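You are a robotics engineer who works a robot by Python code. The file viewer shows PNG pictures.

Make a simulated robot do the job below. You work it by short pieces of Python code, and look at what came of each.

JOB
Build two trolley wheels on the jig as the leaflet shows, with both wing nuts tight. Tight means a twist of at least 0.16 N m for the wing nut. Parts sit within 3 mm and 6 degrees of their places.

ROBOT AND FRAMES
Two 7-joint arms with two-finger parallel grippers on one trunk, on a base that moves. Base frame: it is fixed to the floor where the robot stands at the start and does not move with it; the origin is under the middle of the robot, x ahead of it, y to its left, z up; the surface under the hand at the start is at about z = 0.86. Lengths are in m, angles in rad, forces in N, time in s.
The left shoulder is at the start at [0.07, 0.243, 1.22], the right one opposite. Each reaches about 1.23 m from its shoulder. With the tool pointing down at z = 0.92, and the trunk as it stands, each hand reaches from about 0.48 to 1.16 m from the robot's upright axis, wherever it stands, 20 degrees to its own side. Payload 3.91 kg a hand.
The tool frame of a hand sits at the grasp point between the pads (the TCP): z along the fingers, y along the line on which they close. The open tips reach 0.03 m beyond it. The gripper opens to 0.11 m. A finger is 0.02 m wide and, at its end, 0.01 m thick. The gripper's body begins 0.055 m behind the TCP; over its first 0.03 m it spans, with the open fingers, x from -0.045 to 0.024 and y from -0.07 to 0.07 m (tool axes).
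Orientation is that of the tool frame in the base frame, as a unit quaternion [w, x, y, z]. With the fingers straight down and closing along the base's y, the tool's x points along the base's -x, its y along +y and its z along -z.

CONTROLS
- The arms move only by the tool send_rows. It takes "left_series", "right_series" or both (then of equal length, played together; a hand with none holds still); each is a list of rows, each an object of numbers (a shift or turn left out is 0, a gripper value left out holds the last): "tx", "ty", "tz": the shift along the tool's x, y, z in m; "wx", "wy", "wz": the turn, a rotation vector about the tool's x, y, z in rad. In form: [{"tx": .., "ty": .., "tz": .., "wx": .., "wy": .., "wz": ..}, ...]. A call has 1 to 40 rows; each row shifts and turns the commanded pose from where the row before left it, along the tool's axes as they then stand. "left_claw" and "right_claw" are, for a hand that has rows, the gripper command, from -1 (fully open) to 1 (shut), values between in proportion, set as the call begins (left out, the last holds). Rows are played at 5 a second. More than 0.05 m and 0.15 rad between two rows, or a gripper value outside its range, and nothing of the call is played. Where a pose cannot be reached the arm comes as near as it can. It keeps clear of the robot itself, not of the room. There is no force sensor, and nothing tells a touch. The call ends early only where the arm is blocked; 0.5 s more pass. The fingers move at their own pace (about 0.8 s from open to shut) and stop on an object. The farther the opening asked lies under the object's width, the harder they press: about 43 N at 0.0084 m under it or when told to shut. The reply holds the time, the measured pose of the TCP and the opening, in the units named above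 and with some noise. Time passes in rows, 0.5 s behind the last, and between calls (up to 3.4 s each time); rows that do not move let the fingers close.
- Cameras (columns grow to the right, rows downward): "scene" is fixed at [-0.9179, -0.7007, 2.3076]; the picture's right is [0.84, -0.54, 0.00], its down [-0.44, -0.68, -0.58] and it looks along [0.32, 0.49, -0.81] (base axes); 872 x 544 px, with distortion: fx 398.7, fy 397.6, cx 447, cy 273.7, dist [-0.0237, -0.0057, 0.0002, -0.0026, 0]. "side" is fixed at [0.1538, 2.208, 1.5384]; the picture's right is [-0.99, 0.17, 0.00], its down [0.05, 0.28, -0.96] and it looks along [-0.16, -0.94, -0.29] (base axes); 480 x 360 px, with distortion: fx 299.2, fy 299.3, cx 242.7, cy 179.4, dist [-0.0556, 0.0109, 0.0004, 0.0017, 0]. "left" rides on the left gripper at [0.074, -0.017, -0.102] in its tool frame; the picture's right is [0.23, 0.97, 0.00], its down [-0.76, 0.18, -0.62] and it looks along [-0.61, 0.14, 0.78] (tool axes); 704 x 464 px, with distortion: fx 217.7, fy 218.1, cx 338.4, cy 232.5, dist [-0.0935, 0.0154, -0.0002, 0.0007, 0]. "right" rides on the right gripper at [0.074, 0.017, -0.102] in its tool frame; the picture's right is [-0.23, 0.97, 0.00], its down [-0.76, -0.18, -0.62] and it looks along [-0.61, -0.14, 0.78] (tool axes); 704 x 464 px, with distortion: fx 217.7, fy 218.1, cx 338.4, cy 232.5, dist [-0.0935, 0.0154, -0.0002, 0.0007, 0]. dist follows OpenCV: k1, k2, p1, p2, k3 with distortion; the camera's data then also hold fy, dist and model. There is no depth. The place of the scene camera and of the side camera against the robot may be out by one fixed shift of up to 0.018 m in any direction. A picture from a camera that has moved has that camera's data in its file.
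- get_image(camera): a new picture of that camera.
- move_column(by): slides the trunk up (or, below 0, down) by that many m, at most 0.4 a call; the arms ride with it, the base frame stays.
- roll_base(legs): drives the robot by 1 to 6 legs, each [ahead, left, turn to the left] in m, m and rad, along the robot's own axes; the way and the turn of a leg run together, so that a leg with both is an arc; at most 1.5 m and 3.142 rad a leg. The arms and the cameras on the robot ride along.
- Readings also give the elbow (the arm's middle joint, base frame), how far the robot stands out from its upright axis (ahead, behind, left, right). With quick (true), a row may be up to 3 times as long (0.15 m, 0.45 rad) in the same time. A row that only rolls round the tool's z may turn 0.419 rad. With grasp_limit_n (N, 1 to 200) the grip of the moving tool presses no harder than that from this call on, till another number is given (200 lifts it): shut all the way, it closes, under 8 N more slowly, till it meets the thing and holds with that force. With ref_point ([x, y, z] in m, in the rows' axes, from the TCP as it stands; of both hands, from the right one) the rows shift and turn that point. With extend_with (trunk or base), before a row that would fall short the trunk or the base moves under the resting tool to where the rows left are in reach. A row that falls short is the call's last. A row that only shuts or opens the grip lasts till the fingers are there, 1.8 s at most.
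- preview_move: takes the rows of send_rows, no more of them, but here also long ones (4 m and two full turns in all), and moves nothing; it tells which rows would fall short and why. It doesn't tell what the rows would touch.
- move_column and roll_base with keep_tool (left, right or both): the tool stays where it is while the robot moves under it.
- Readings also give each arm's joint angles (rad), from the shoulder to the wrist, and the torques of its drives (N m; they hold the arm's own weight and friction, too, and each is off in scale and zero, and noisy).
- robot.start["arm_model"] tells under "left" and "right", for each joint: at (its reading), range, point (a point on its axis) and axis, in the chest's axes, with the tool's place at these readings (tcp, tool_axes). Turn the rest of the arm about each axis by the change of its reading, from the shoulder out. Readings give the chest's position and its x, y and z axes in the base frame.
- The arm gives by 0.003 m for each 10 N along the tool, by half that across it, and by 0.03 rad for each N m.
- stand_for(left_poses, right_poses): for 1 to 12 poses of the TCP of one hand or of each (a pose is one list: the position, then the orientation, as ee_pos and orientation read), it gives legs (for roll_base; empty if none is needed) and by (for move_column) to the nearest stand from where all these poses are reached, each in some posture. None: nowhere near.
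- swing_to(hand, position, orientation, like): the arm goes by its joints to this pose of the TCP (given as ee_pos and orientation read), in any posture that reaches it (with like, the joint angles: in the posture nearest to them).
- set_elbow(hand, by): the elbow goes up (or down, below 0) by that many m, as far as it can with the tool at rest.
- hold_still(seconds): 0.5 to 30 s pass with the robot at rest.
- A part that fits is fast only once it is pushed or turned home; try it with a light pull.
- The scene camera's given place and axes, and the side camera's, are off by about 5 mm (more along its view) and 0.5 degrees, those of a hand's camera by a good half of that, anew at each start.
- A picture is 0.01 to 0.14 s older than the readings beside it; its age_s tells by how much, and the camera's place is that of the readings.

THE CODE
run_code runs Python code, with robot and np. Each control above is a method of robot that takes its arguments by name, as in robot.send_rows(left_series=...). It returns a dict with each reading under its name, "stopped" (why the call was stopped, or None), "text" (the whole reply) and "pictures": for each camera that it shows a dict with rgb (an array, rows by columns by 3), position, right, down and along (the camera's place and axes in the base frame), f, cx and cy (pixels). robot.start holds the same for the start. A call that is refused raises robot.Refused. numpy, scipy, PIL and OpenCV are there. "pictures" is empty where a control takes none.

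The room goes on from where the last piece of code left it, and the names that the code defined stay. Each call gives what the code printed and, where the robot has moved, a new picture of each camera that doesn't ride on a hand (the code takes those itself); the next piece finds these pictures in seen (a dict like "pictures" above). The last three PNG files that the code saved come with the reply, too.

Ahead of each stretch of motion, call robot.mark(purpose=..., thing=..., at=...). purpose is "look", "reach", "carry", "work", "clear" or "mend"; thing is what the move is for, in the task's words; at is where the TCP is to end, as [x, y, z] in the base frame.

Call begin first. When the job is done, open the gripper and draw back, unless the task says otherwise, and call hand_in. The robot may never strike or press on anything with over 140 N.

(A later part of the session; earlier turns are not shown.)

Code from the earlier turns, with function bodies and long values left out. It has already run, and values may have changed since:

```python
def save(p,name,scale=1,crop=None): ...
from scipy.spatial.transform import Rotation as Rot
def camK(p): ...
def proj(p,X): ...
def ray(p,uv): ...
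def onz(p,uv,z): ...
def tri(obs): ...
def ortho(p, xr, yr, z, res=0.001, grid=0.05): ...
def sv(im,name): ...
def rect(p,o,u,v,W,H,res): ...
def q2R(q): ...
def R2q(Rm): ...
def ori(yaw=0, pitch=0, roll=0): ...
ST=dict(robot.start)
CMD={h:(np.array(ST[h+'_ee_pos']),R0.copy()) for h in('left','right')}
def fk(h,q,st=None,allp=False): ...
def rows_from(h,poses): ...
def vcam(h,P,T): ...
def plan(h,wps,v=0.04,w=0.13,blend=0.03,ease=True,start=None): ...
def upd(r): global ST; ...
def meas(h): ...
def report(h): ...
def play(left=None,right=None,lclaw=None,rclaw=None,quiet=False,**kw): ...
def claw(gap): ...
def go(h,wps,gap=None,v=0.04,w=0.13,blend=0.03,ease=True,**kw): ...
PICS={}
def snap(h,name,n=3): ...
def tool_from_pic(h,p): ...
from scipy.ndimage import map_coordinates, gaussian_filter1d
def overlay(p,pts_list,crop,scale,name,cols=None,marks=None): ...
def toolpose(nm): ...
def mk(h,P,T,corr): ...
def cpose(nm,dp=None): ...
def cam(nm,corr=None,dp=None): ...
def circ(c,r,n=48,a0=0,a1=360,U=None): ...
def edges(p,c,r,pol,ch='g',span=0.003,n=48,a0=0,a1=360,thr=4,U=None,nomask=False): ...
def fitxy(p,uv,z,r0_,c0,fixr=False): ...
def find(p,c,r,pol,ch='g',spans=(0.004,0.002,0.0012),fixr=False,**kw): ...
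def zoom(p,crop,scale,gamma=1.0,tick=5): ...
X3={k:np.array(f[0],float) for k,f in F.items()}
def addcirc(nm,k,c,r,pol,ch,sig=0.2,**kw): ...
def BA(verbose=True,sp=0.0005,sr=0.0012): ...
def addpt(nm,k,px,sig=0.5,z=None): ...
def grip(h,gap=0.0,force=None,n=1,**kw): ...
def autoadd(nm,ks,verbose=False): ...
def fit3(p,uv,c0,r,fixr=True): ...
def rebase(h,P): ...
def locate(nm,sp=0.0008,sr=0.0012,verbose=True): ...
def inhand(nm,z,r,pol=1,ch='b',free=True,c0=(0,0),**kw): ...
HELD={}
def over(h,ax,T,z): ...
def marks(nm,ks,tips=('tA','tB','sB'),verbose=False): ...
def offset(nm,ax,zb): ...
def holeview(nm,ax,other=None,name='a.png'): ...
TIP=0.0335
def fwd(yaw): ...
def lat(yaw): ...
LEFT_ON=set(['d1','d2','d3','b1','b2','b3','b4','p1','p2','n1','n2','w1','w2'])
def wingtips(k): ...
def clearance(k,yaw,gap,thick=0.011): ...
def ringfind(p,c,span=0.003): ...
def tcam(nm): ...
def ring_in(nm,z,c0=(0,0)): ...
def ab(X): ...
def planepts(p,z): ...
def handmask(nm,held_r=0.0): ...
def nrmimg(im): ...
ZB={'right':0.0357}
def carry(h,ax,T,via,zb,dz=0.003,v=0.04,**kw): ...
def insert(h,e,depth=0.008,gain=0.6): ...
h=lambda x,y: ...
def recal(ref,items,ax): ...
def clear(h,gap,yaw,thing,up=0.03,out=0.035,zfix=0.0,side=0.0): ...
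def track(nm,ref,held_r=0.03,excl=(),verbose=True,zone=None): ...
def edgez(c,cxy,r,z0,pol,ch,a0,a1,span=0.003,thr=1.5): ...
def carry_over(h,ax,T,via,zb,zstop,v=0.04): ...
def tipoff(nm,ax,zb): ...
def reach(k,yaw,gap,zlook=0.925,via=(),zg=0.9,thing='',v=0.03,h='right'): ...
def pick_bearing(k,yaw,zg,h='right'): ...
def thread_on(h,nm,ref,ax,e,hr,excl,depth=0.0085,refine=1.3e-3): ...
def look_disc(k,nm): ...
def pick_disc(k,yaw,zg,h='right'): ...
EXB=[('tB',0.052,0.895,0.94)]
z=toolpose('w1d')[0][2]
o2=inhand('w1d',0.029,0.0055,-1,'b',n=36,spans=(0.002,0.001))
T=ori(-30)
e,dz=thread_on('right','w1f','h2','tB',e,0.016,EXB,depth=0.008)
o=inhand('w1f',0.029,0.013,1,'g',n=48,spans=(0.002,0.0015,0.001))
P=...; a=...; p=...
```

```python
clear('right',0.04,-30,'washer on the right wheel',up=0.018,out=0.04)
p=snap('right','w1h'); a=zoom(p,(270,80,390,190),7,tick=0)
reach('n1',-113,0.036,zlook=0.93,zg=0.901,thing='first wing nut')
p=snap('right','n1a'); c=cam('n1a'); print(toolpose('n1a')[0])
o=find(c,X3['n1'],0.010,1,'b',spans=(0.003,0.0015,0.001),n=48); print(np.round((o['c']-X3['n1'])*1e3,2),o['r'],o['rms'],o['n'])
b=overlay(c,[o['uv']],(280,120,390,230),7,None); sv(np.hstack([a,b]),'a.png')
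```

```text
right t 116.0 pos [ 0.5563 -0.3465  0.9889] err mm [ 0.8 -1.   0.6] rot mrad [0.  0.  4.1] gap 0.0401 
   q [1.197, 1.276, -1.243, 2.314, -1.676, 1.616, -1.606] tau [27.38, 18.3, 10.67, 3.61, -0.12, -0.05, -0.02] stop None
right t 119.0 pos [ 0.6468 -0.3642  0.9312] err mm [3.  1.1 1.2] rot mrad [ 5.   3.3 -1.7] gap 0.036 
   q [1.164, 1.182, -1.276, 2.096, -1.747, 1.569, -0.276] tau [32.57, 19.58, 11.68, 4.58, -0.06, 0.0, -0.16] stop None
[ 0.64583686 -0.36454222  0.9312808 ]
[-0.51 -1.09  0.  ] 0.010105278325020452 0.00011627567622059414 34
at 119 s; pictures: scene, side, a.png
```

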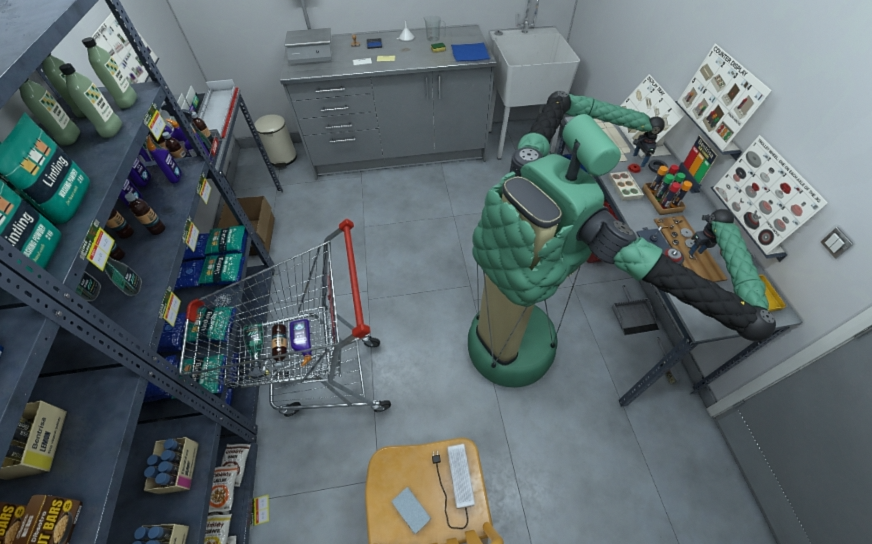

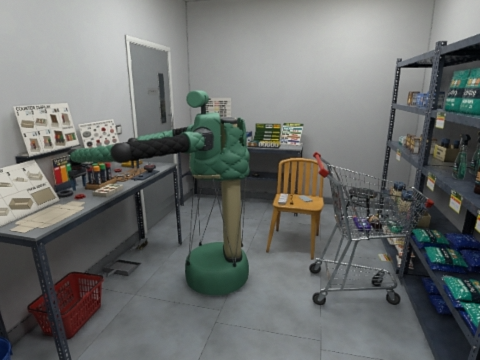

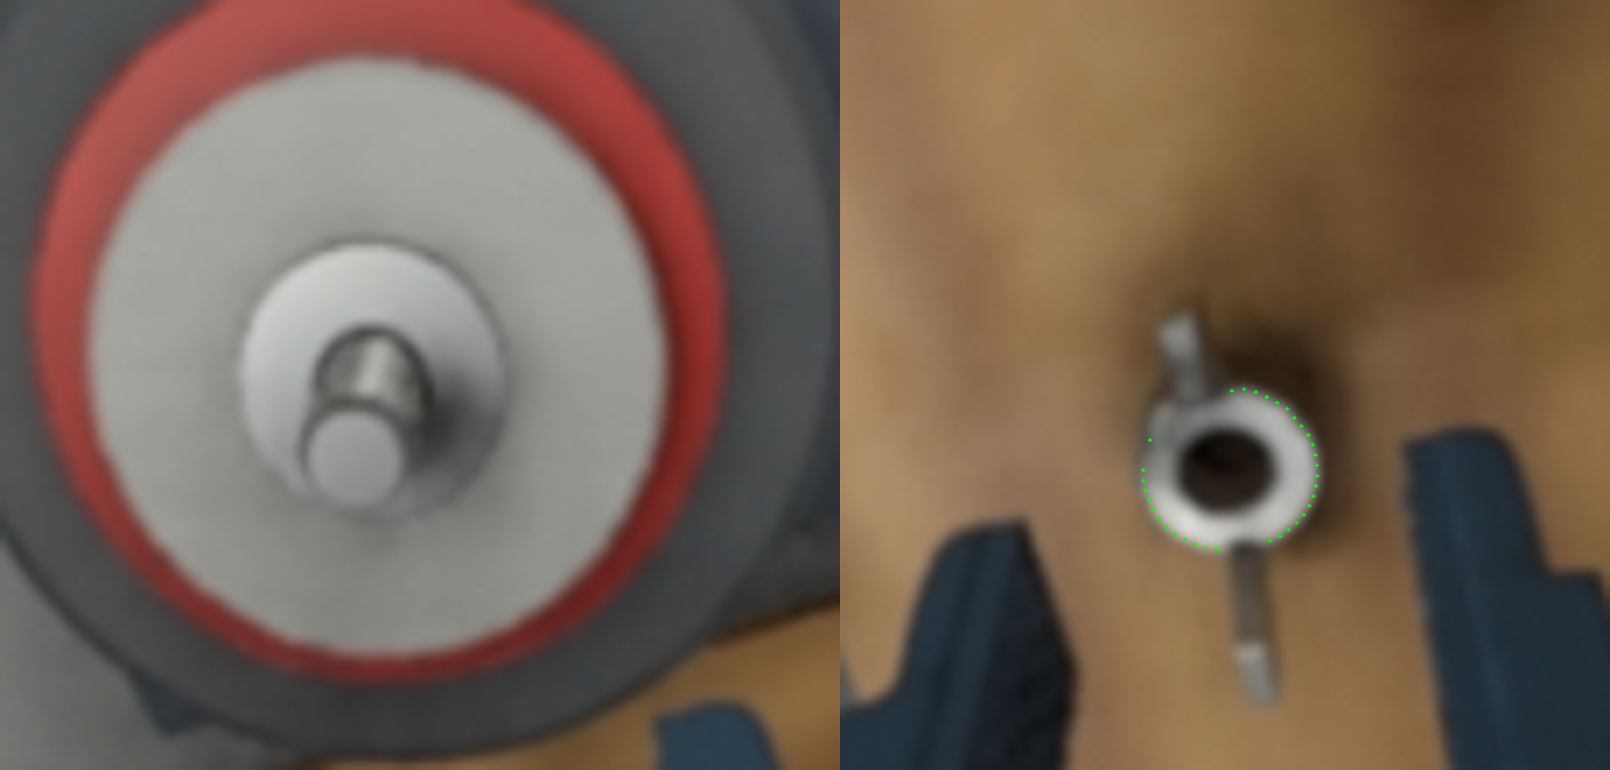

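```python
T=ori(-113); tgt=np.array([0.6428,-0.3662,0.9008])
go('right',[(tgt,T)],v=0.009)
p=snap('right','n1b'); z=toolpose('n1b')[0][2]; o=inhand('n1b',z-0.875,0.010,1,'b',n=48,spans=(0.003,0.0015,0.001))
assert abs(o['c'][0])<0.002 and abs(o['c'][1])<0.003 and abs(meas('right')[0][2]-tgt[2])<0.0025
grip('right',0,25)
p=snap('right','n1c'); z=(z+toolpose('n1c')[0][2])/2; print(z); o=inhand('n1c',z-0.875,0.010,1,'b',n=48,spans=(0.002,0.0015,0.001)); o2=inhand('n1c',z-0.875,0.0055,-1,'b',n=36,spans=(0.002,0.001))
a=overlay(p,[o['uv'],o2['uv']],(295,160,375,250),8,None); sv(np.hstack([zoom(PICS['n1b'],(295,160,375,250),8,tick=0),a]),'a.png')
```

```text
right t 120.4 pos [ 0.6427 -0.3664  0.8996] err mm [-0.1 -0.2 -1.2] rot mrad [ 4.4  0.5 -0. ] gap 0.036 
   q [1.126, 1.178, -1.293, 2.086, -1.787, 1.529, -0.281] tau [32.32, 20.11, 12.42, 6.05, -0.06, -0.15, -0.05] stop None
in hand [-1.2  -0.47 25.33] r 10.36 rms 0.19 35 | free [ 1.37  0.1  21.19] tilt deg [-2.2  3. ]
right t 121.6 pos [ 0.6435 -0.365   0.9014] err mm [0.7 1.2 0.6] rot mrad [ 1.7  1.1 -0. ] gap 0.0202 
   q [1.126, 1.178, -1.292, 2.087, -1.789, 1.529, -0.279] tau [33.03, 21.36, 11.84, 5.43, -0.01, -0.09, -0.14] stop None
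0.9008238636525063
in hand [-1.16 -0.09 25.82] r 10.1 rms 0.4 29 | free [-1.56 -0.23 26.46] tilt deg [-1.9 -0.2]
in hand [-1.52 -0.3  25.82] r 5.51 rms 0.1 28 | free [-1.14 -0.25 25.12] tilt deg [-0.5 -2.1]
at 122 s; pictures: scene, side, a.png
```

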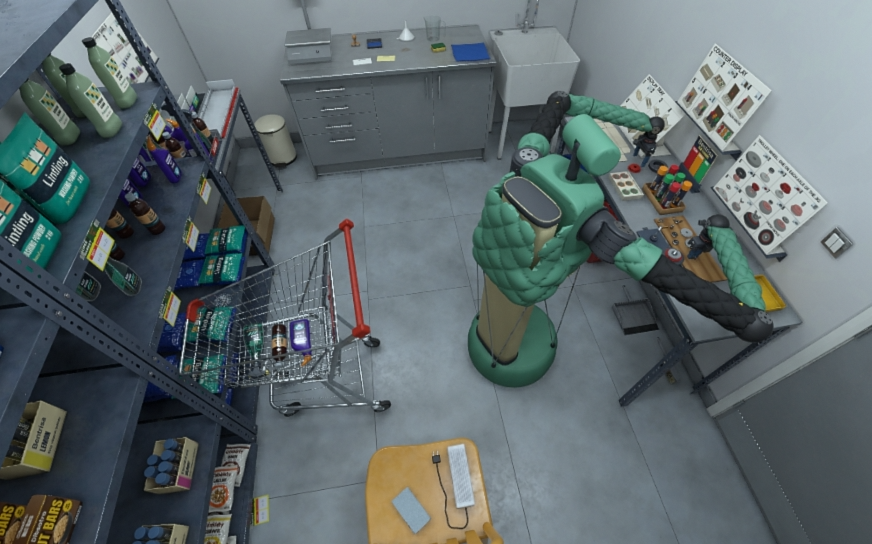

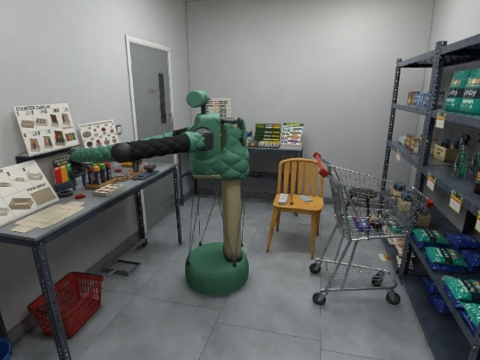

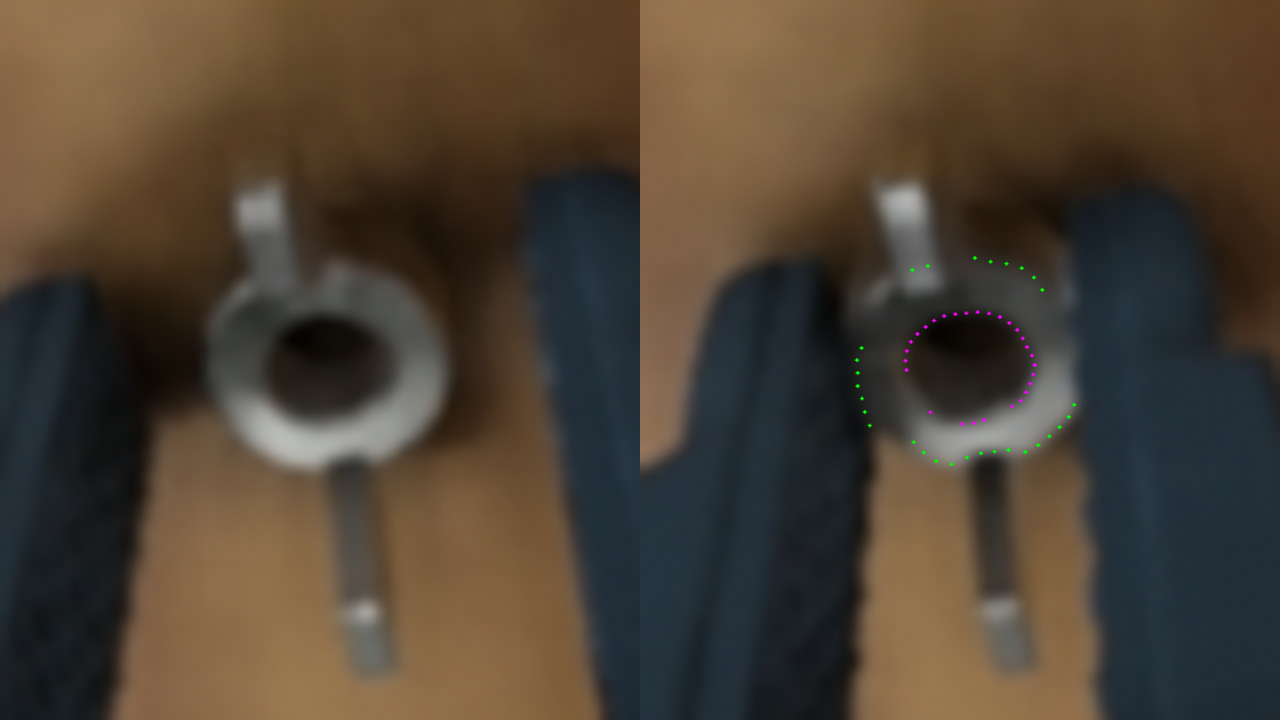

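```python
HELD['right']=np.array([-0.0014,-0.0003,0.0258]); ZB['right']=0.0362; LEFT_ON.discard('n1')
robot.mark(purpose='carry',thing='wing nut onto the right axle',at=[0.521,-0.327,0.996])
P=CMD['right'][0]; T=ori(-30)
carry('right','tB',T,[(P+[-0.005,0,0.095],ori(-85))],ZB['right'])
p=snap('right','n1d'); o2=inhand('n1d',0.0258,0.0055,-1,'b',n=36,spans=(0.002,0.001)); track('n1d','h2',0.026,excl=EXB); e=offset('n1d','tB',ZB['right']); holeview('n1d','tB')
```

```text
right t 125.0 pos [ 0.5212 -0.3239  1.0014] err mm [0.9 1.9 1. ] rot mrad [ 0.   0.  -0.3] gap 0.0202 
   q [1.192, 1.278, -1.23, 2.398, -1.669, 1.63, -1.52] tau [25.71, 17.92, 10.24, 3.19, -0.08, -0.1, -0.23] stop None
in hand [-0.76 -0.26 25.8 ] r 5.18 rms 0.1 24 | free [-4.13 -1.05 31.43] tilt deg [2.3 0.2]
n1d tracked 33 inl 28 med px 0.21 dp [-0.5 -0.7 -0.6  0.4  0.1 -0.2] -> [ 0.5207 -0.3242  1.0013]
part bottom minus axle tip, mm [0.38 1.66 3.92]
at 125 s; pictures: scene, side, a.png
```

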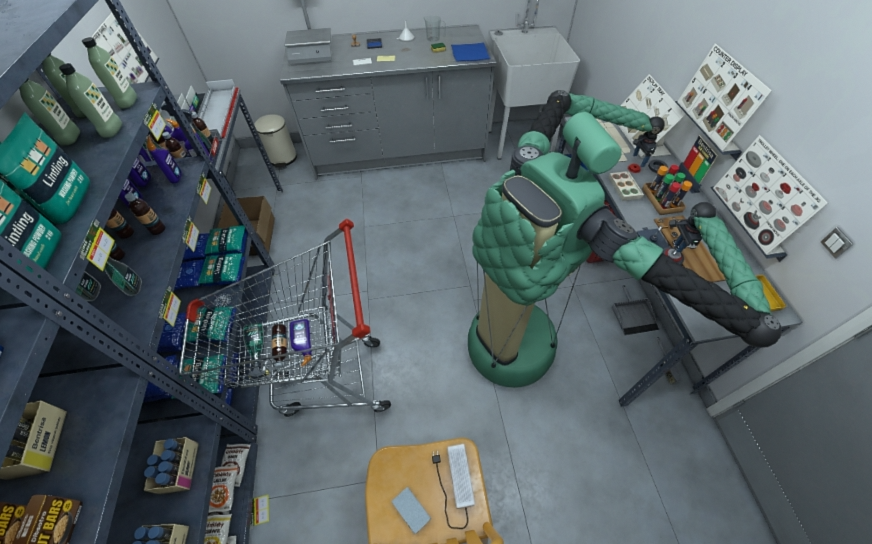

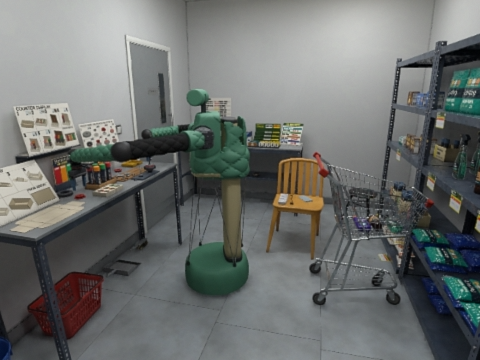

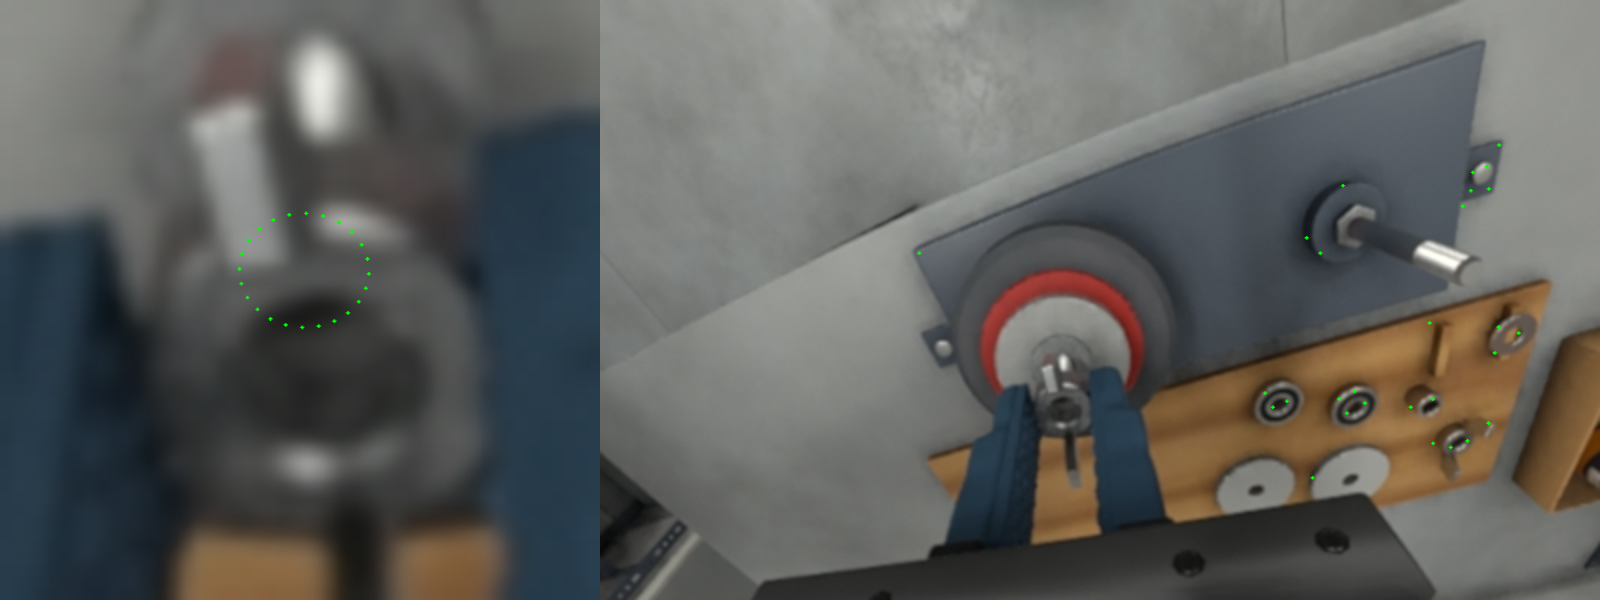

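```python
e,dz=thread_on('right','n1e','h2','tB',e*0.7,0.026,EXB,depth=0.0068,refine=0.001)
holeview('n1e','tB'); print(robot.hold_still.__doc__ if 0 else ST['text'])
```

```text
n1ex tracked 31 inl 29 med px 0.16 dp [-0.6 -0.1  0.  -0.  -0.1  0.3] -> [ 0.5213 -0.3263  1.0003]
part bottom minus axle tip, mm [ 0.94 -0.44  2.95]
right t 126.5 pos [ 0.5194 -0.326   0.9938] err mm [-0.1  0.5  0.2] rot mrad [ 0.9 -4.4 -0.3] gap 0.0202 
   q [1.18, 1.283, -1.234, 2.4, -1.684, 1.62, -1.524] tau [25.01, 18.74, 9.92, 4.68, 0.26, 0.01, -0.14] stop None
n1e tracked 32 inl 28 med px 0.28 dp [ 0.7 -0.  -0.1  0.5  1.2 -0.1] -> [ 0.5199 -0.3259  0.9943]
part bottom minus axle tip, mm [-0.41 -0.09 -3.09]
t: 126.5
left_ee_pos: [0.9071, 0.2124, 0.9506]
left_orientation: [0.001, 0.2, 0.98, -0.001]
left_finger_gap: 0.0819
left_joint angles: [1.567, 0.648, -1.712, 1.44, -1.56, 1.421, -2.752]
left_joint torques: [53.22, 0.06, 17.56, 1.08, 0.32, -0.05, 0.87]
left_elbow: [0.5234, 0.5395, 1.2202]
right_ee_pos: [0.5194, -0.326, 0.9938]
right_orientation: [0.002, 0.259, 0.966, 0.001]
right_finger_gap: 0.0202
right_joint angles: [1.18, 1.283, -1.234, 2.4, -1.684, 1.62, -1.524]
right_joint torques: [25.01, 18.74, 9.92, 4.68, 0.26, 0.01, -0.14]
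right_elbow: [0.2476, -0.7511, 1.1664]
right joints allow a turn about the tool's z of: [4.538, -1.396]
trunk travel left (down, up): [-0.672, 0.268]
robot x, y, heading: [0.0, 0.0042, -0.004]
stands out: [0.968, 0.27, 0.627, 0.837]
chest position: [0.012, -0.0023, 1.2251]
chest axes: [[1.0, 0.0, -0.0091], [0.0, 1.0, 0.0014], [0.0091, -0.0014, 1.0]]
at 127 s; pictures: scene, side, a.png
```

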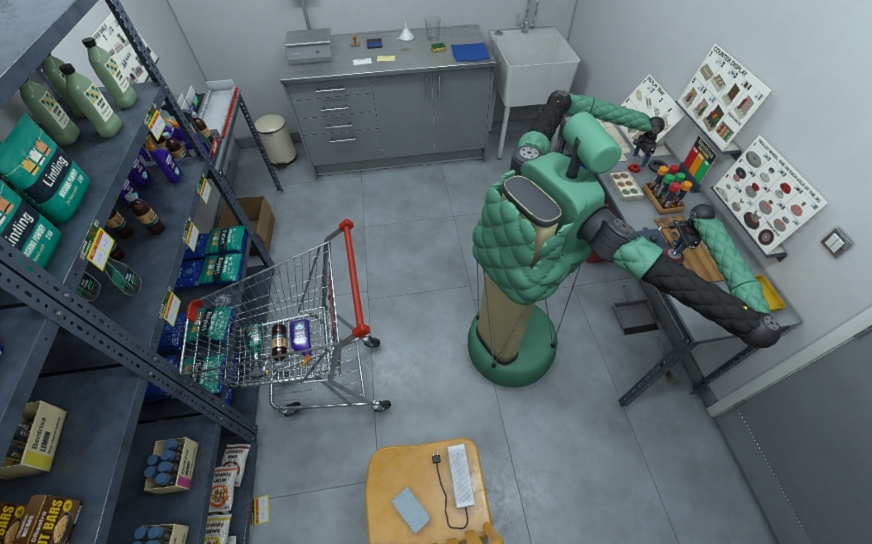

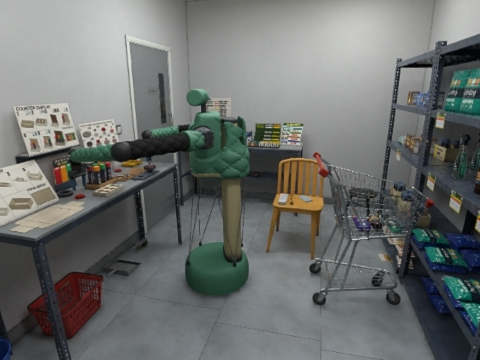

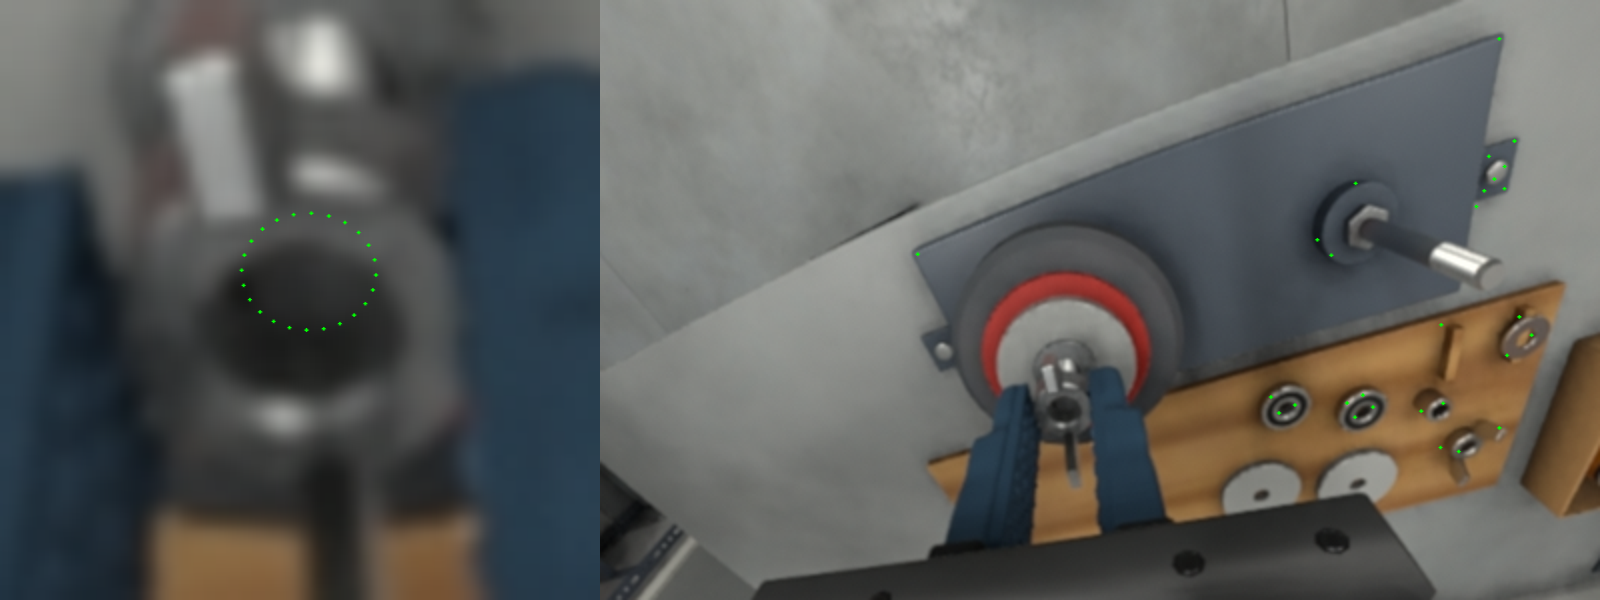

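```python
for i in range(6):
    P=CMD['right'][0]+([0.0002,0,0] if i==0 else 0)
    play(right=[(P-[0,0,0.0017],T),(P-[0,0,0.0034],T)])
    dz=meas('right')[0][2]-CMD['right'][0][2]
    if dz>0.0018: break
p=snap('right','n1f'); track('n1f','h2',0.026,excl=EXB); e=offset('n1f','tB',ZB['right']); holeview('n1f','tB')
```

```text
right t 127.2 pos [ 0.5207 -0.3264  0.9896] err mm [ 1.   0.1 -0.6] rot mrad [ 0.   0.  -0.3] gap 0.0202 
   q [1.176, 1.283, -1.237, 2.396, -1.688, 1.616, -1.525] tau [25.15, 18.27, 10.5, 3.75, 0.13, -0.08, -0.16] stop None
right t 127.9 pos [ 0.5203 -0.3267  0.9869] err mm [ 0.6 -0.2  0.1] rot mrad [ 1.4 -2.4 -0.3] gap 0.0202 
   q [1.171, 1.285, -1.239, 2.398, -1.696, 1.607, -1.525] tau [24.42, 20.14, 9.51, 4.63, 0.31, 0.63, -0.2] stop None
right t 128.5 pos [ 0.5188 -0.3254  0.9827] err mm [-0.9  1.1 -0.7] rot mrad [ 1.4 -2.4 -0.3] gap 0.0202 
   q [1.164, 1.283, -1.243, 2.396, -1.703, 1.606, -1.525] tau [25.28, 19.25, 9.78, 4.63, 0.34, 0.22, -0.02] stop None
right t 129.2 pos [ 0.5209 -0.3263  0.9812] err mm [1.2 0.2 1.2] rot mrad [ 1.4 -2.4 -0.3] gap 0.0198 
   q [1.162, 1.281, -1.244, 2.396, -1.709, 1.604, -1.525] tau [22.41, 19.7, 9.13, 5.53, 0.41, 0.09, -0.11] stop None
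right t 129.9 pos [ 0.5209 -0.3263  0.9812] err mm [1.2 0.2 4.6] rot mrad [ 1.4 -2.4 -0.3] gap 0.0198 
   q [1.161, 1.283, -1.244, 2.395, -1.709, 1.6, -1.527] tau [18.87, 20.07, 6.68, 4.13, 0.38, 0.26, -0.12] stop None
n1f tracked 24 inl 16 med px 0.57 dp [-0.5  0.2  0.2  1.3  1.7 -0.4] -> [ 0.5203 -0.3264  0.9818]
part bottom minus axle tip, mm [  0.11  -0.41 -15.61]
at 130 s; pictures: scene, side, a.png
```

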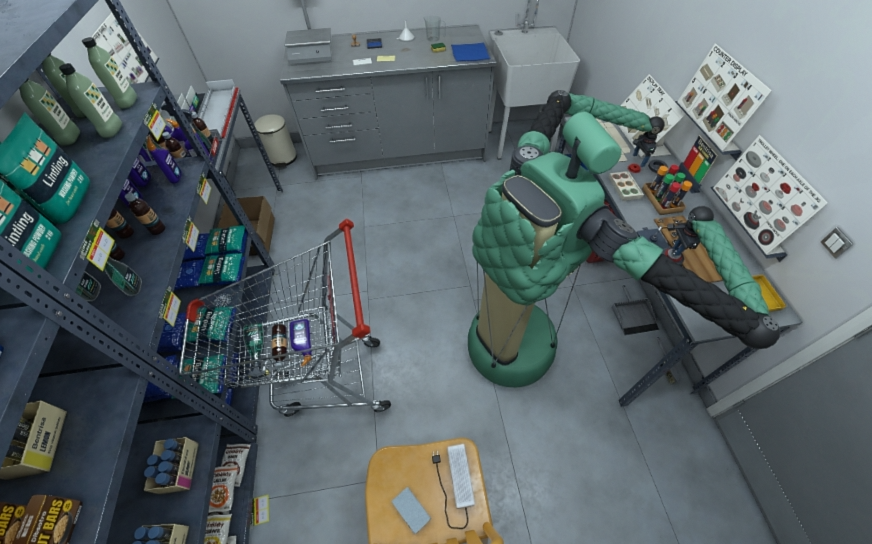

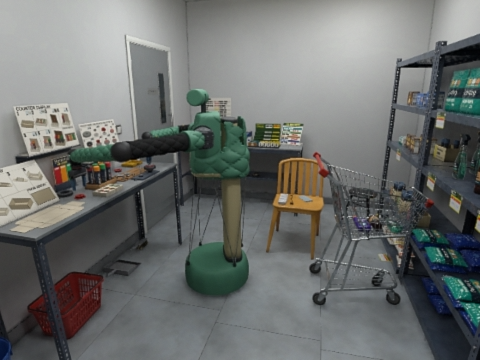

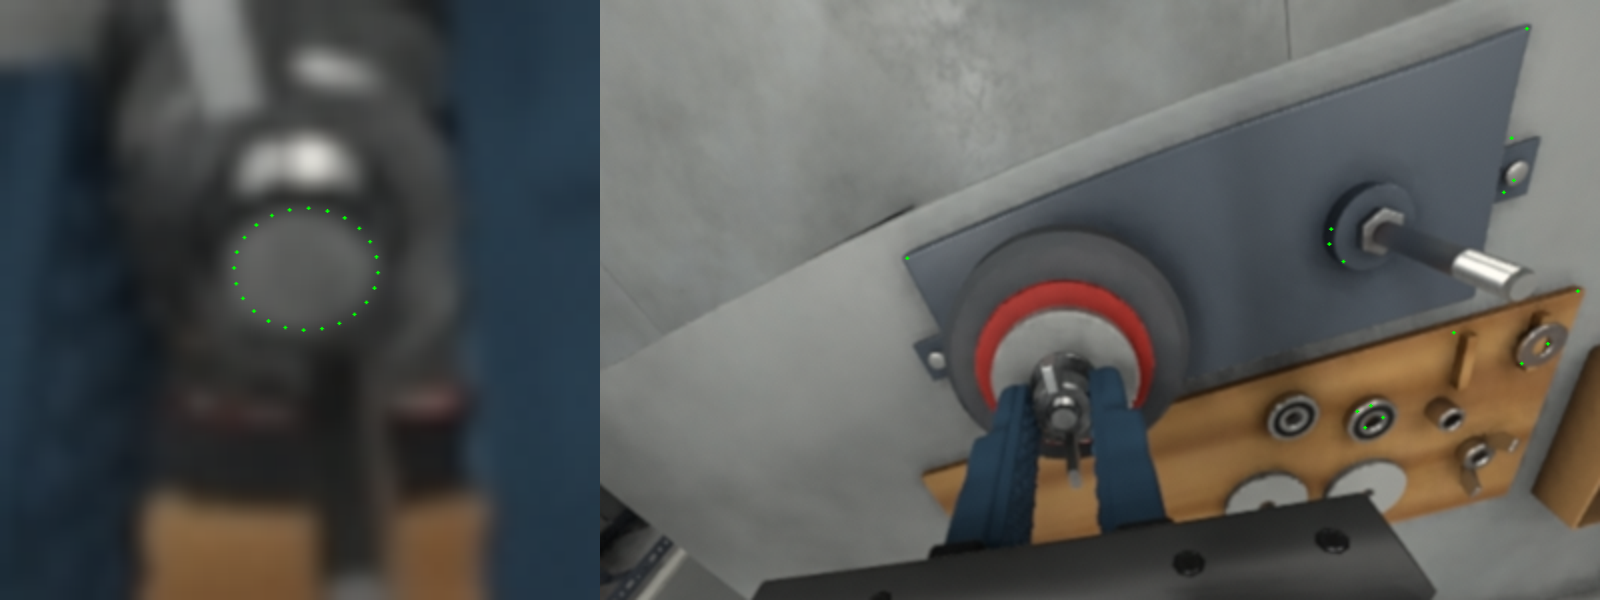

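```python
YAW={'right':-30.0}
def roll(h,deg,c=(0,0),dz=0.0,step=0.4,gap=None,pre=0,post=0,quiet=False,**kw):
    """turn clockwise (seen from above) by deg about the point c of the tool; first row lifts by dz"""
    a=np.radians(deg); rows=[dict(wz=0.0)]*pre
    if dz:
        w0=float(np.sign(a)*min(abs(a),0.12)); rows=rows+[dict(tz=float(-dz),wz=w0)]; a-=w0
    if abs(a)>1e-6:
        n=int(np.ceil(abs(a)/step+(0.5 if abs(a)>step else 0))); st=np.ones(n); 
        if n>1: st[-1]=0.5
        rows=rows+[dict(wz=float(x)) for x in st/st.sum()*a]
    rows=rows+[dict(wz=0.0)]*post
    args={h+'_series':rows}
    if gap is not None: args[h+'_claw']=claw(gap)
    if np.hypot(*c[:2])>1e-5: args['ref_point']=[float(c[0]),float(c[1]),0.0]
    r=robot.send_rows(**args,**kw); upd(r)
    P,T_=CMD[h]; cc=np.array([c[0],c[1],0.]); T2=T_@Rot.from_rotvec([0,0,np.radians(deg)]).as_matrix()
    CMD[h]=(P+T_@cc-T2@cc+[0,0,dz],T2); YAW[h]-=deg
    if r['stopped']: print('STOPPED',r['text']); raise RuntimeError('stopped')
    if not quiet: report(h); print('   yaw',round(YAW[h],1),[l for l in r['text'].split('\n') if 'allow' in l])
robot.mark(purpose='work',thing='screw the right wing nut down',at=[0.521,-0.327,0.976])
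cN=HELD['right'][:2]
roll('right',125,cN,dz=0.0024,step=0.3)
p=snap('right','t1'); print(toolpose('t1')[0])
roll('right',125,cN,dz=-0.0005,step=0.3)
p=snap('right','t2'); print(toolpose('t2')[0])
sv(np.hstack([zoom(PICS[n],(295,160,375,250),6,0.7,tick=0) for n in('n1f','t1','t2')]),'a.png')
```

```text
right t 132.1 pos [ 0.5207 -0.3267  0.981 ] err mm [-1.5  0.4  2. ] rot mrad [1.5 2.4 3.2] gap 0.0198 
   q [1.101, 1.274, -1.185, 2.391, -1.712, 1.618, 0.646] tau [25.55, 21.57, 9.71, 1.41, -0.75, 0.11, -0.16] stop None
   yaw -155.0 ["right joints allow a turn about the tool's z of: [2.269, -3.665]"]
[ 0.52037892 -0.32627312  0.98119685]
right t 134.2 pos [ 0.5204 -0.3256  0.9804] err mm [0.1 3.1 1.9] rot mrad [ 2.8 -0.2  3.2] gap 0.0198 
   q [1.025, 1.267, -1.108, 2.393, -1.731, 1.635, 2.826] tau [23.48, 27.72, 9.07, 3.02, 0.01, 0.98, -0.38] stop None
   yaw -280.0 ["right joints allow a turn about the tool's z of: [0.175, -5.76]"]
[ 0.52026534 -0.32555373  0.98078464]
at 134 s; pictures: scene, side, a.png
```

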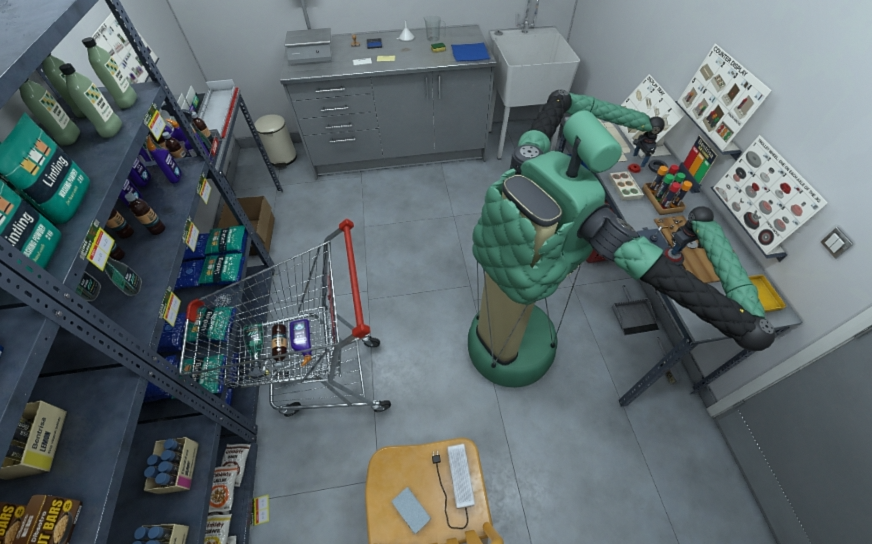

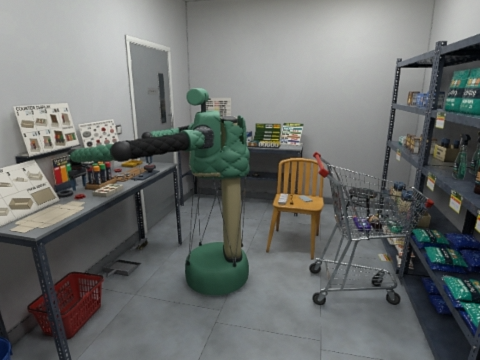

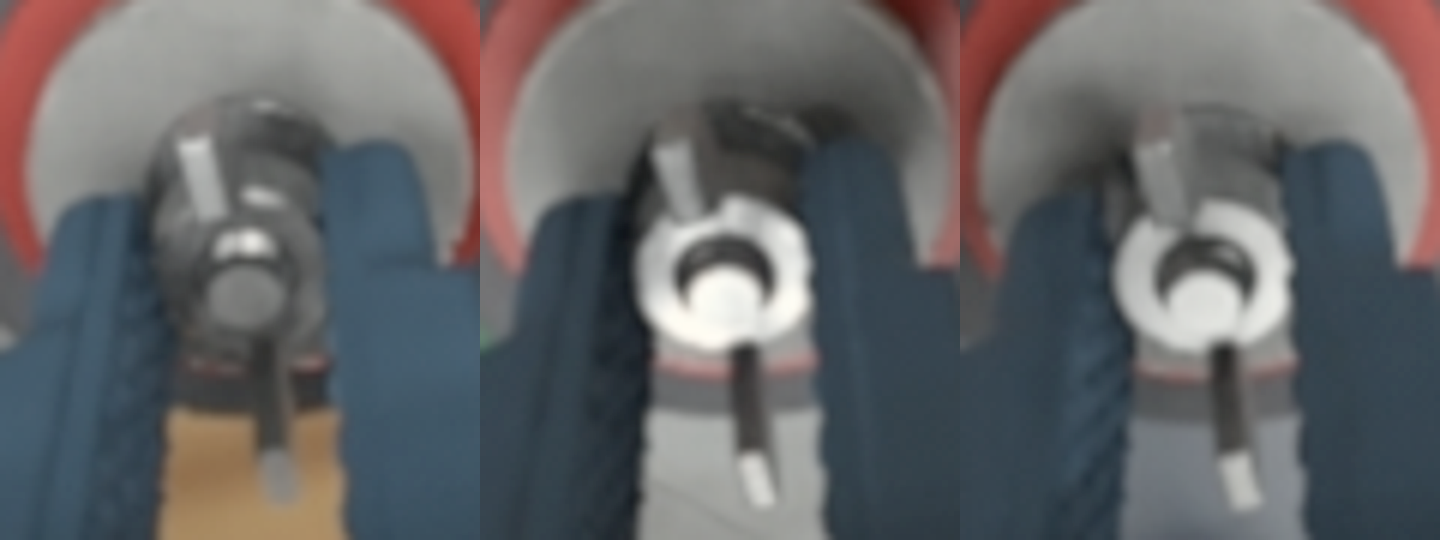

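```python
def shift_row(h,d,w=0.0):
    t=CMD[h][1].T@np.array(d,float); return dict(tx=float(t[0]),ty=float(t[1]),tz=float(t[2]),wz=float(w))
def spin(h,deg,d=(0,0,0),step=0.4,gap=None,pre=0,**kw):
    a=np.radians(deg); rows=[dict(wz=0.0)]*pre; d=np.array(d,float)
    if np.abs(d).max()>0:
        w0=float(np.sign(a)*min(abs(a),0.13)); rows=rows+[shift_row(h,d,w0)]; a-=w0
    if abs(a)>1e-6:
        n=int(np.ceil(abs(a)/step+(0.5 if abs(a)>step else 0))); st=np.ones(n)
        if n>1: st[-1]=0.5
        rows=rows+[dict(wz=float(x)) for x in st/st.sum()*a]
    args={h+'_series':rows}
    if gap is not None: args[h+'_claw']=claw(gap)
    r=robot.send_rows(**args,**kw); upd(r)
    P,T_=CMD[h]; CMD[h]=(P+d,T_@Rot.from_rotvec([0,0,np.radians(deg)]).as_matrix()); YAW[h]-=deg
    if r['stopped']: print('STOPPED',r['text']); raise RuntimeError('stopped')
    report(h); print('   yaw',round(YAW[h],1),[l[-18:] for l in r['text'].split('\n') if 'allow' in l])
def nutview(nms,name='a.png'): sv(np.hstack([zoom(PICS[n],(290,155,380,250),5,0.7,tick=0) for n in nms]),name)
AX=np.array([0.5204,-0.3260])
P=CMD['right'][0]
spin('right',-328,[AX[0]-P[0]-0.0002,AX[1]-P[1]-0.0003,0.0018],gap=0.06,pre=2)
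snap('right','t3')
grip('right',0,25); snap('right','t4')
nutview(['t3','t4'])
```

```text
right t 138.6 pos [ 0.5199 -0.3252  0.9803] err mm [-0.3  1.1 -0. ] rot mrad [1.8 0.8 5.4] gap 0.0598 
   q [1.161, 1.281, -1.255, 2.393, -1.71, 1.597, -2.894] tau [25.93, 18.17, 9.99, 4.03, -0.09, -0.01, -0.04] stop None
   yaw 48.0 ['z of: [5.934, 0.0]']
right t 140.6 pos [ 0.5203 -0.3258  0.9805] err mm [0.1 0.5 0.2] rot mrad [ 2.8  3.5 -1.7] gap 0.0194 
   q [1.161, 1.279, -1.253, 2.391, -1.71, 1.599, -2.887] tau [25.67, 16.64, 10.3, 5.28, 0.14, -0.54, 0.08] stop None
at 141 s; pictures: scene, side, a.png
```

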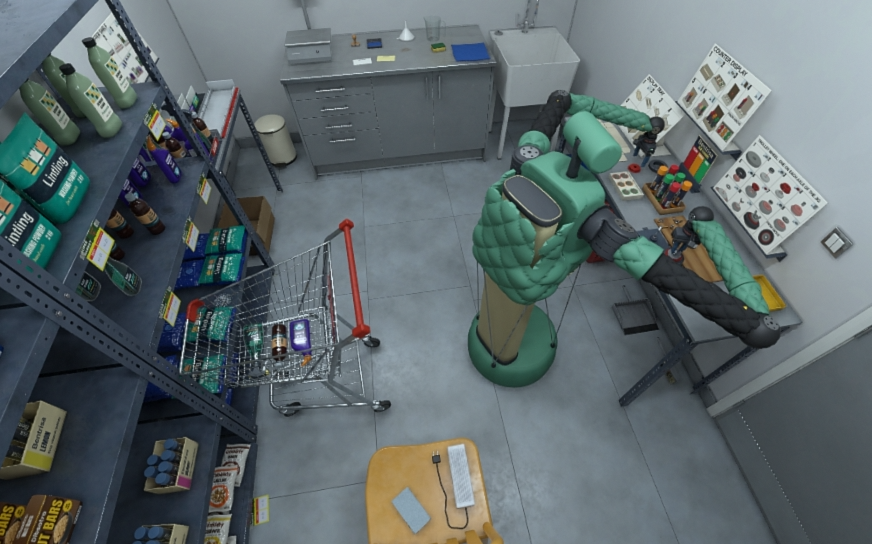

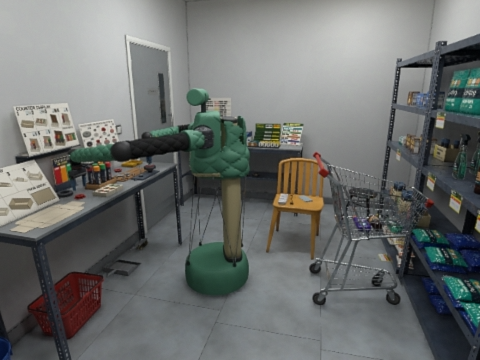

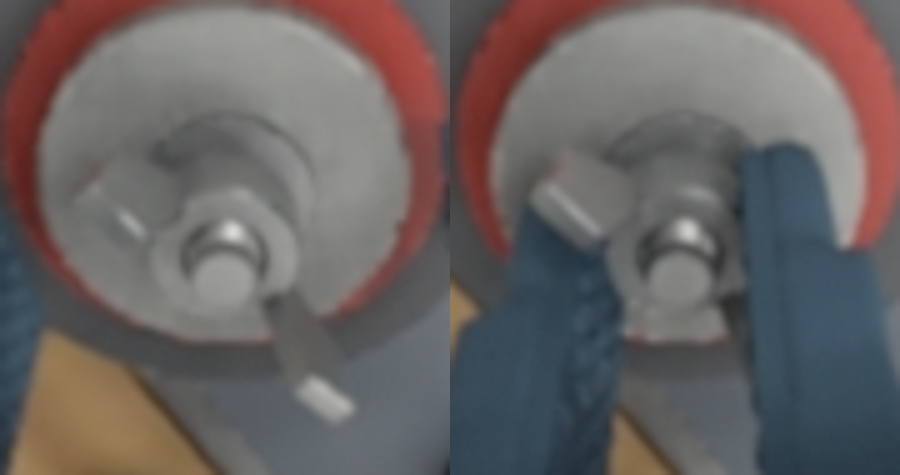

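```python
spin('right',330,[0,0,-0.001],step=0.35); snap('right','t5'); print(toolpose('t5')[0])
spin('right',-238,[0,0,-0.0003],gap=0.06,pre=2); snap('right','t6')
grip('right',0,25); snap('right','t7')
assert abs(ST['right_finger_gap']-0.0197)<0.0015
spin('right',238,[0,0,-0.001],step=0.35); snap('right','t8'); print(toolpose('t8')[0])
nutview(['t5','t6','t7','t8'])
```

```text
right t 144.8 pos [ 0.5213 -0.3276  0.9798] err mm [ 1.1 -1.3  0.5] rot mrad [ 0.   0.  -3.1] gap 0.019 
   q [1.009, 1.262, -1.089, 2.395, -1.735, 1.646, 2.869] tau [25.52, 24.26, 10.34, 7.65, 0.81, 0.29, -0.18] stop None
   yaw -282.0 ['of: [0.175, -5.76]']
[ 0.52051968 -0.32628026  0.97999876]
right t 148.5 pos [ 0.5211 -0.3273  0.9799] err mm [ 0.9 -1.   0.9] rot mrad [-1.1  2.6  1.7] gap 0.0596 
   q [1.086, 1.271, -1.187, 2.391, -1.733, 1.614, -1.286] tau [25.17, 22.86, 10.41, 4.2, 0.08, -0.23, -0.2] stop None
   yaw -44.0 ['f: [4.189, -1.571]']
right t 150.7 pos [ 0.5197 -0.326   0.9795] err mm [-0.5  0.3  0.5] rot mrad [-0.4  4.5  1.7] gap 0.0199 
   q [1.084, 1.272, -1.185, 2.391, -1.73, 1.613, -1.288] tau [25.83, 23.83, 10.12, 3.39, -0.08, 0.12, -0.12] stop None
right t 153.7 pos [ 0.5204 -0.3266  0.9782] err mm [ 0.2 -0.3  0.2] rot mrad [-8.1  3.7 -4.4] gap 0.0186 
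   q [1.021, 1.26, -1.103, 2.391, -1.733, 1.651, 2.871] tau [26.54, 20.27, 11.14, 4.84, 0.06, -1.07, -0.01] stop None
   yaw -282.0 ['of: [0.175, -5.76]']
[ 0.52066555 -0.32653537  0.97834746]
at 154 s; pictures: scene, side, a.png
```

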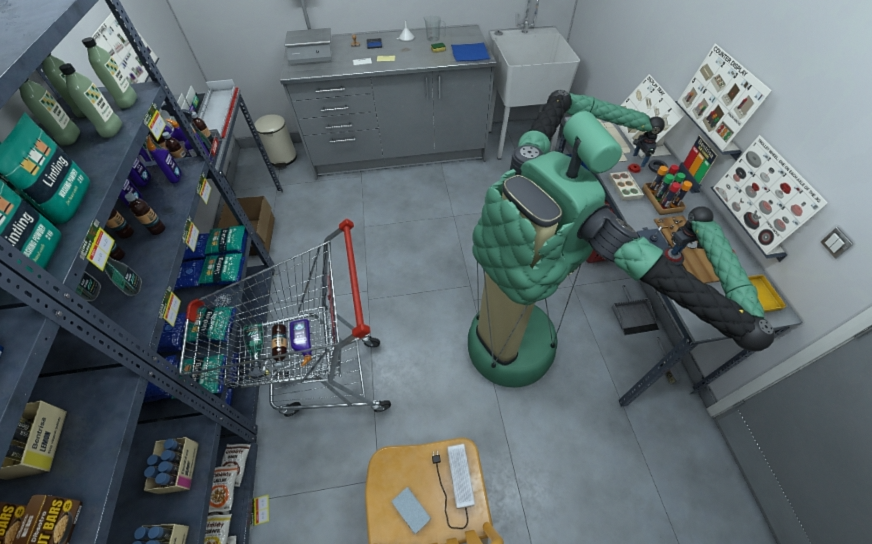

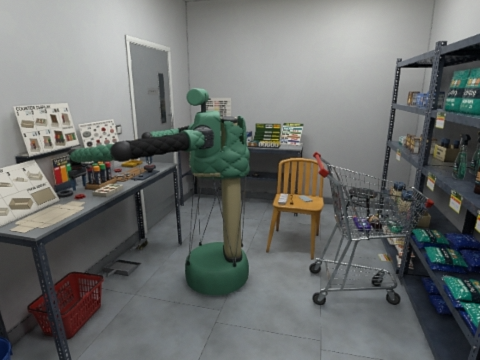

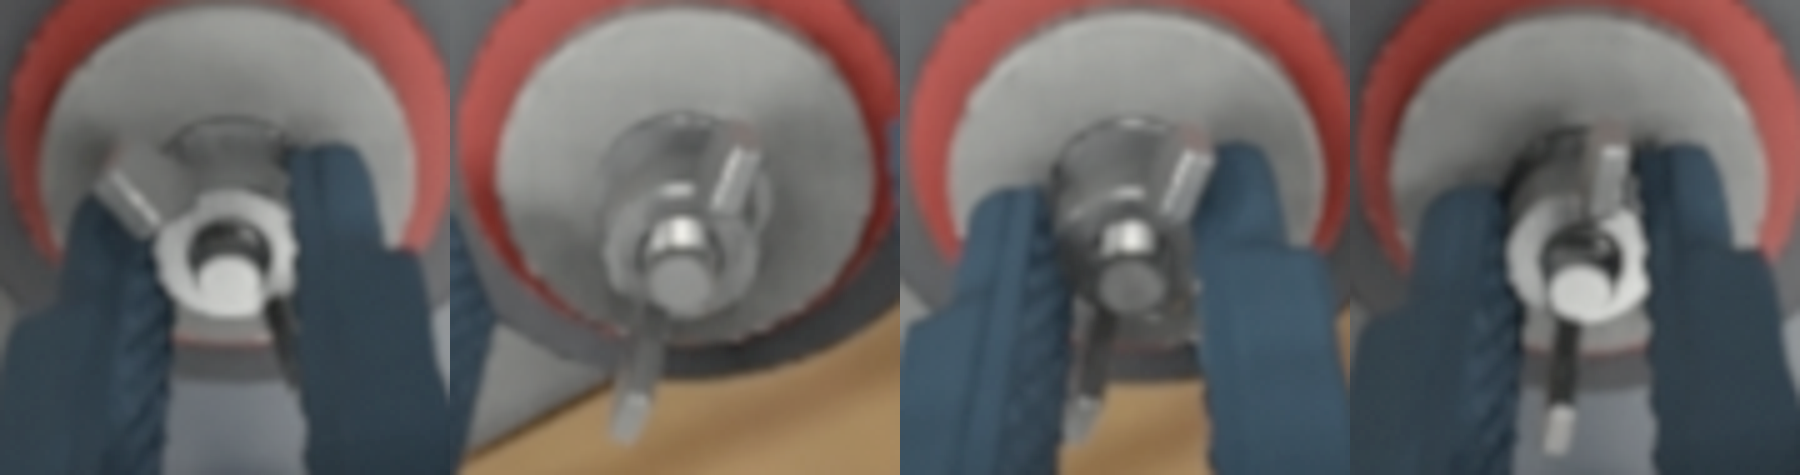

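```python
def wingangle(nm,ztop=None):
    """angle of the wings in the tool (deg, + = nut ahead, clockwise) by matching edges of the two wing tops"""
    c=tcam(nm); g=PICS[nm]['rgb'].astype(float).mean(2); best=[]
    zt=(toolpose(nm)[0][2]-ztop)
    for cx in np.arange(-0.0025,0.0005,0.0005):
      for cy in(-0.0015,-0.001,-0.0005,0,0.0005,0.001):
        for a in np.arange(-50,50.1,1.0):
            d=np.array([np.cos(np.radians(a)),np.sin(np.radians(a)),0]); n=np.array([-d[1],d[0],0]); c0=np.array([cx,cy,zt])
            s=np.r_[np.linspace(0.0165,0.022,5),-np.linspace(0.0165,0.022,5)][:,None]
            pts=np.array([c0+s*d+o*n for o in(-0.003,-0.0008,0.0008,0.003)]); uv=proj(c,pts)
            I=map_coordinates(g,[uv[...,1],uv[...,0]],order=1)
            sc=np.abs((I[1]-I[0]).reshape(2,5).mean(1)).sum()+np.abs((I[2]-I[3]).reshape(2,5).mean(1)).sum()
            best.append((sc,a,cx,cy))
    return max(best)
for n,zt in(('n1f',0.9692),('t2',0.9682),('t3',0.9682),('t5',0.9668),('t6',0.9668),('t7',0.9668),('t8',0.9658)): print(n,np.round(wingangle(n,zt),4))
spin('right',-330,[0,0,0.0003],gap=0.06,pre=2); snap('right','t9')
grip('right',0,25); snap('right','t10')
assert abs(ST['right_finger_gap']-0.0195)<0.0015
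spin('right',200,[0,0,-0.001],step=0.35); snap('right','t11'); print(toolpose('t11')[0])
for n,zt in(('t9',0.9658),('t10',0.9658),('t11',0.965)): print(n,np.round(wingangle(n,zt),4))
nutview(['t9','t10','t11'])
```

```text
n1f [171.4639   0.       0.       0.    ]
t2 [ 2.044294e+02  1.000000e+00 -1.500000e-03 -5.000000e-04]
t3 [ 1.56404e+02 -2.80000e+01 -2.00000e-03  0.00000e+00]
t5 [ 1.263164e+02 -2.300000e+01 -2.500000e-03 -5.000000e-04]
t6 [ 1.473201e+02  3.700000e+01 -5.000000e-04 -1.500000e-03]
t7 [ 1.86739e+02  3.30000e+01 -2.00000e-03 -5.00000e-04]
t8 [ 1.8721e+02  2.8000e+01 -5.0000e-04 -1.5000e-03]
right t 158.4 pos [ 0.5206 -0.3262  0.9791] err mm [0.4 0.1 0.8] rot mrad [ 4.7  4.3 -3.5] gap 0.06 
   q [1.169, 1.281, -1.264, 2.391, -1.709, 1.595, -2.885] tau [25.99, 19.76, 10.27, 3.53, -0.07, -0.03, -0.09] stop None
   yaw 48.0 ['z of: [5.934, 0.0]']
right t 160.4 pos [ 0.5203 -0.3258  0.9781] err mm [ 0.1  0.5 -0.2] rot mrad [ 2.8  3.5 -3.5] gap 0.0198 
   q [1.168, 1.283, -1.262, 2.393, -1.712, 1.595, -2.883] tau [25.4, 18.68, 10.6, 5.5, 0.32, -0.25, -0.17] stop None
right t 163.1 pos [ 0.5197 -0.326   0.9774] err mm [-0.5  0.3  0.1] rot mrad [ 2.9 -3.4 -6. ] gap 0.0195 
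   q [1.059, 1.272, -1.155, 2.395, -1.735, 1.618, 0.602] tau [24.98, 22.74, 10.25, 6.0, 0.2, -0.22, -0.17] stop None
   yaw -152.0 ['f: [2.443, -3.491]']
[ 0.51955518 -0.326386    0.97767394]
t9 [ 1.433261e+02 -6.000000e+00 -2.000000e-03 -5.000000e-04]
t10 [ 1.618277e+02 -7.000000e+00 -2.500000e-03  0.000000e+00]
t11 [ 3.138395e+02 -1.400000e+01 -2.000000e-03 -5.000000e-04]
at 163 s; pictures: scene, side, a.png
```

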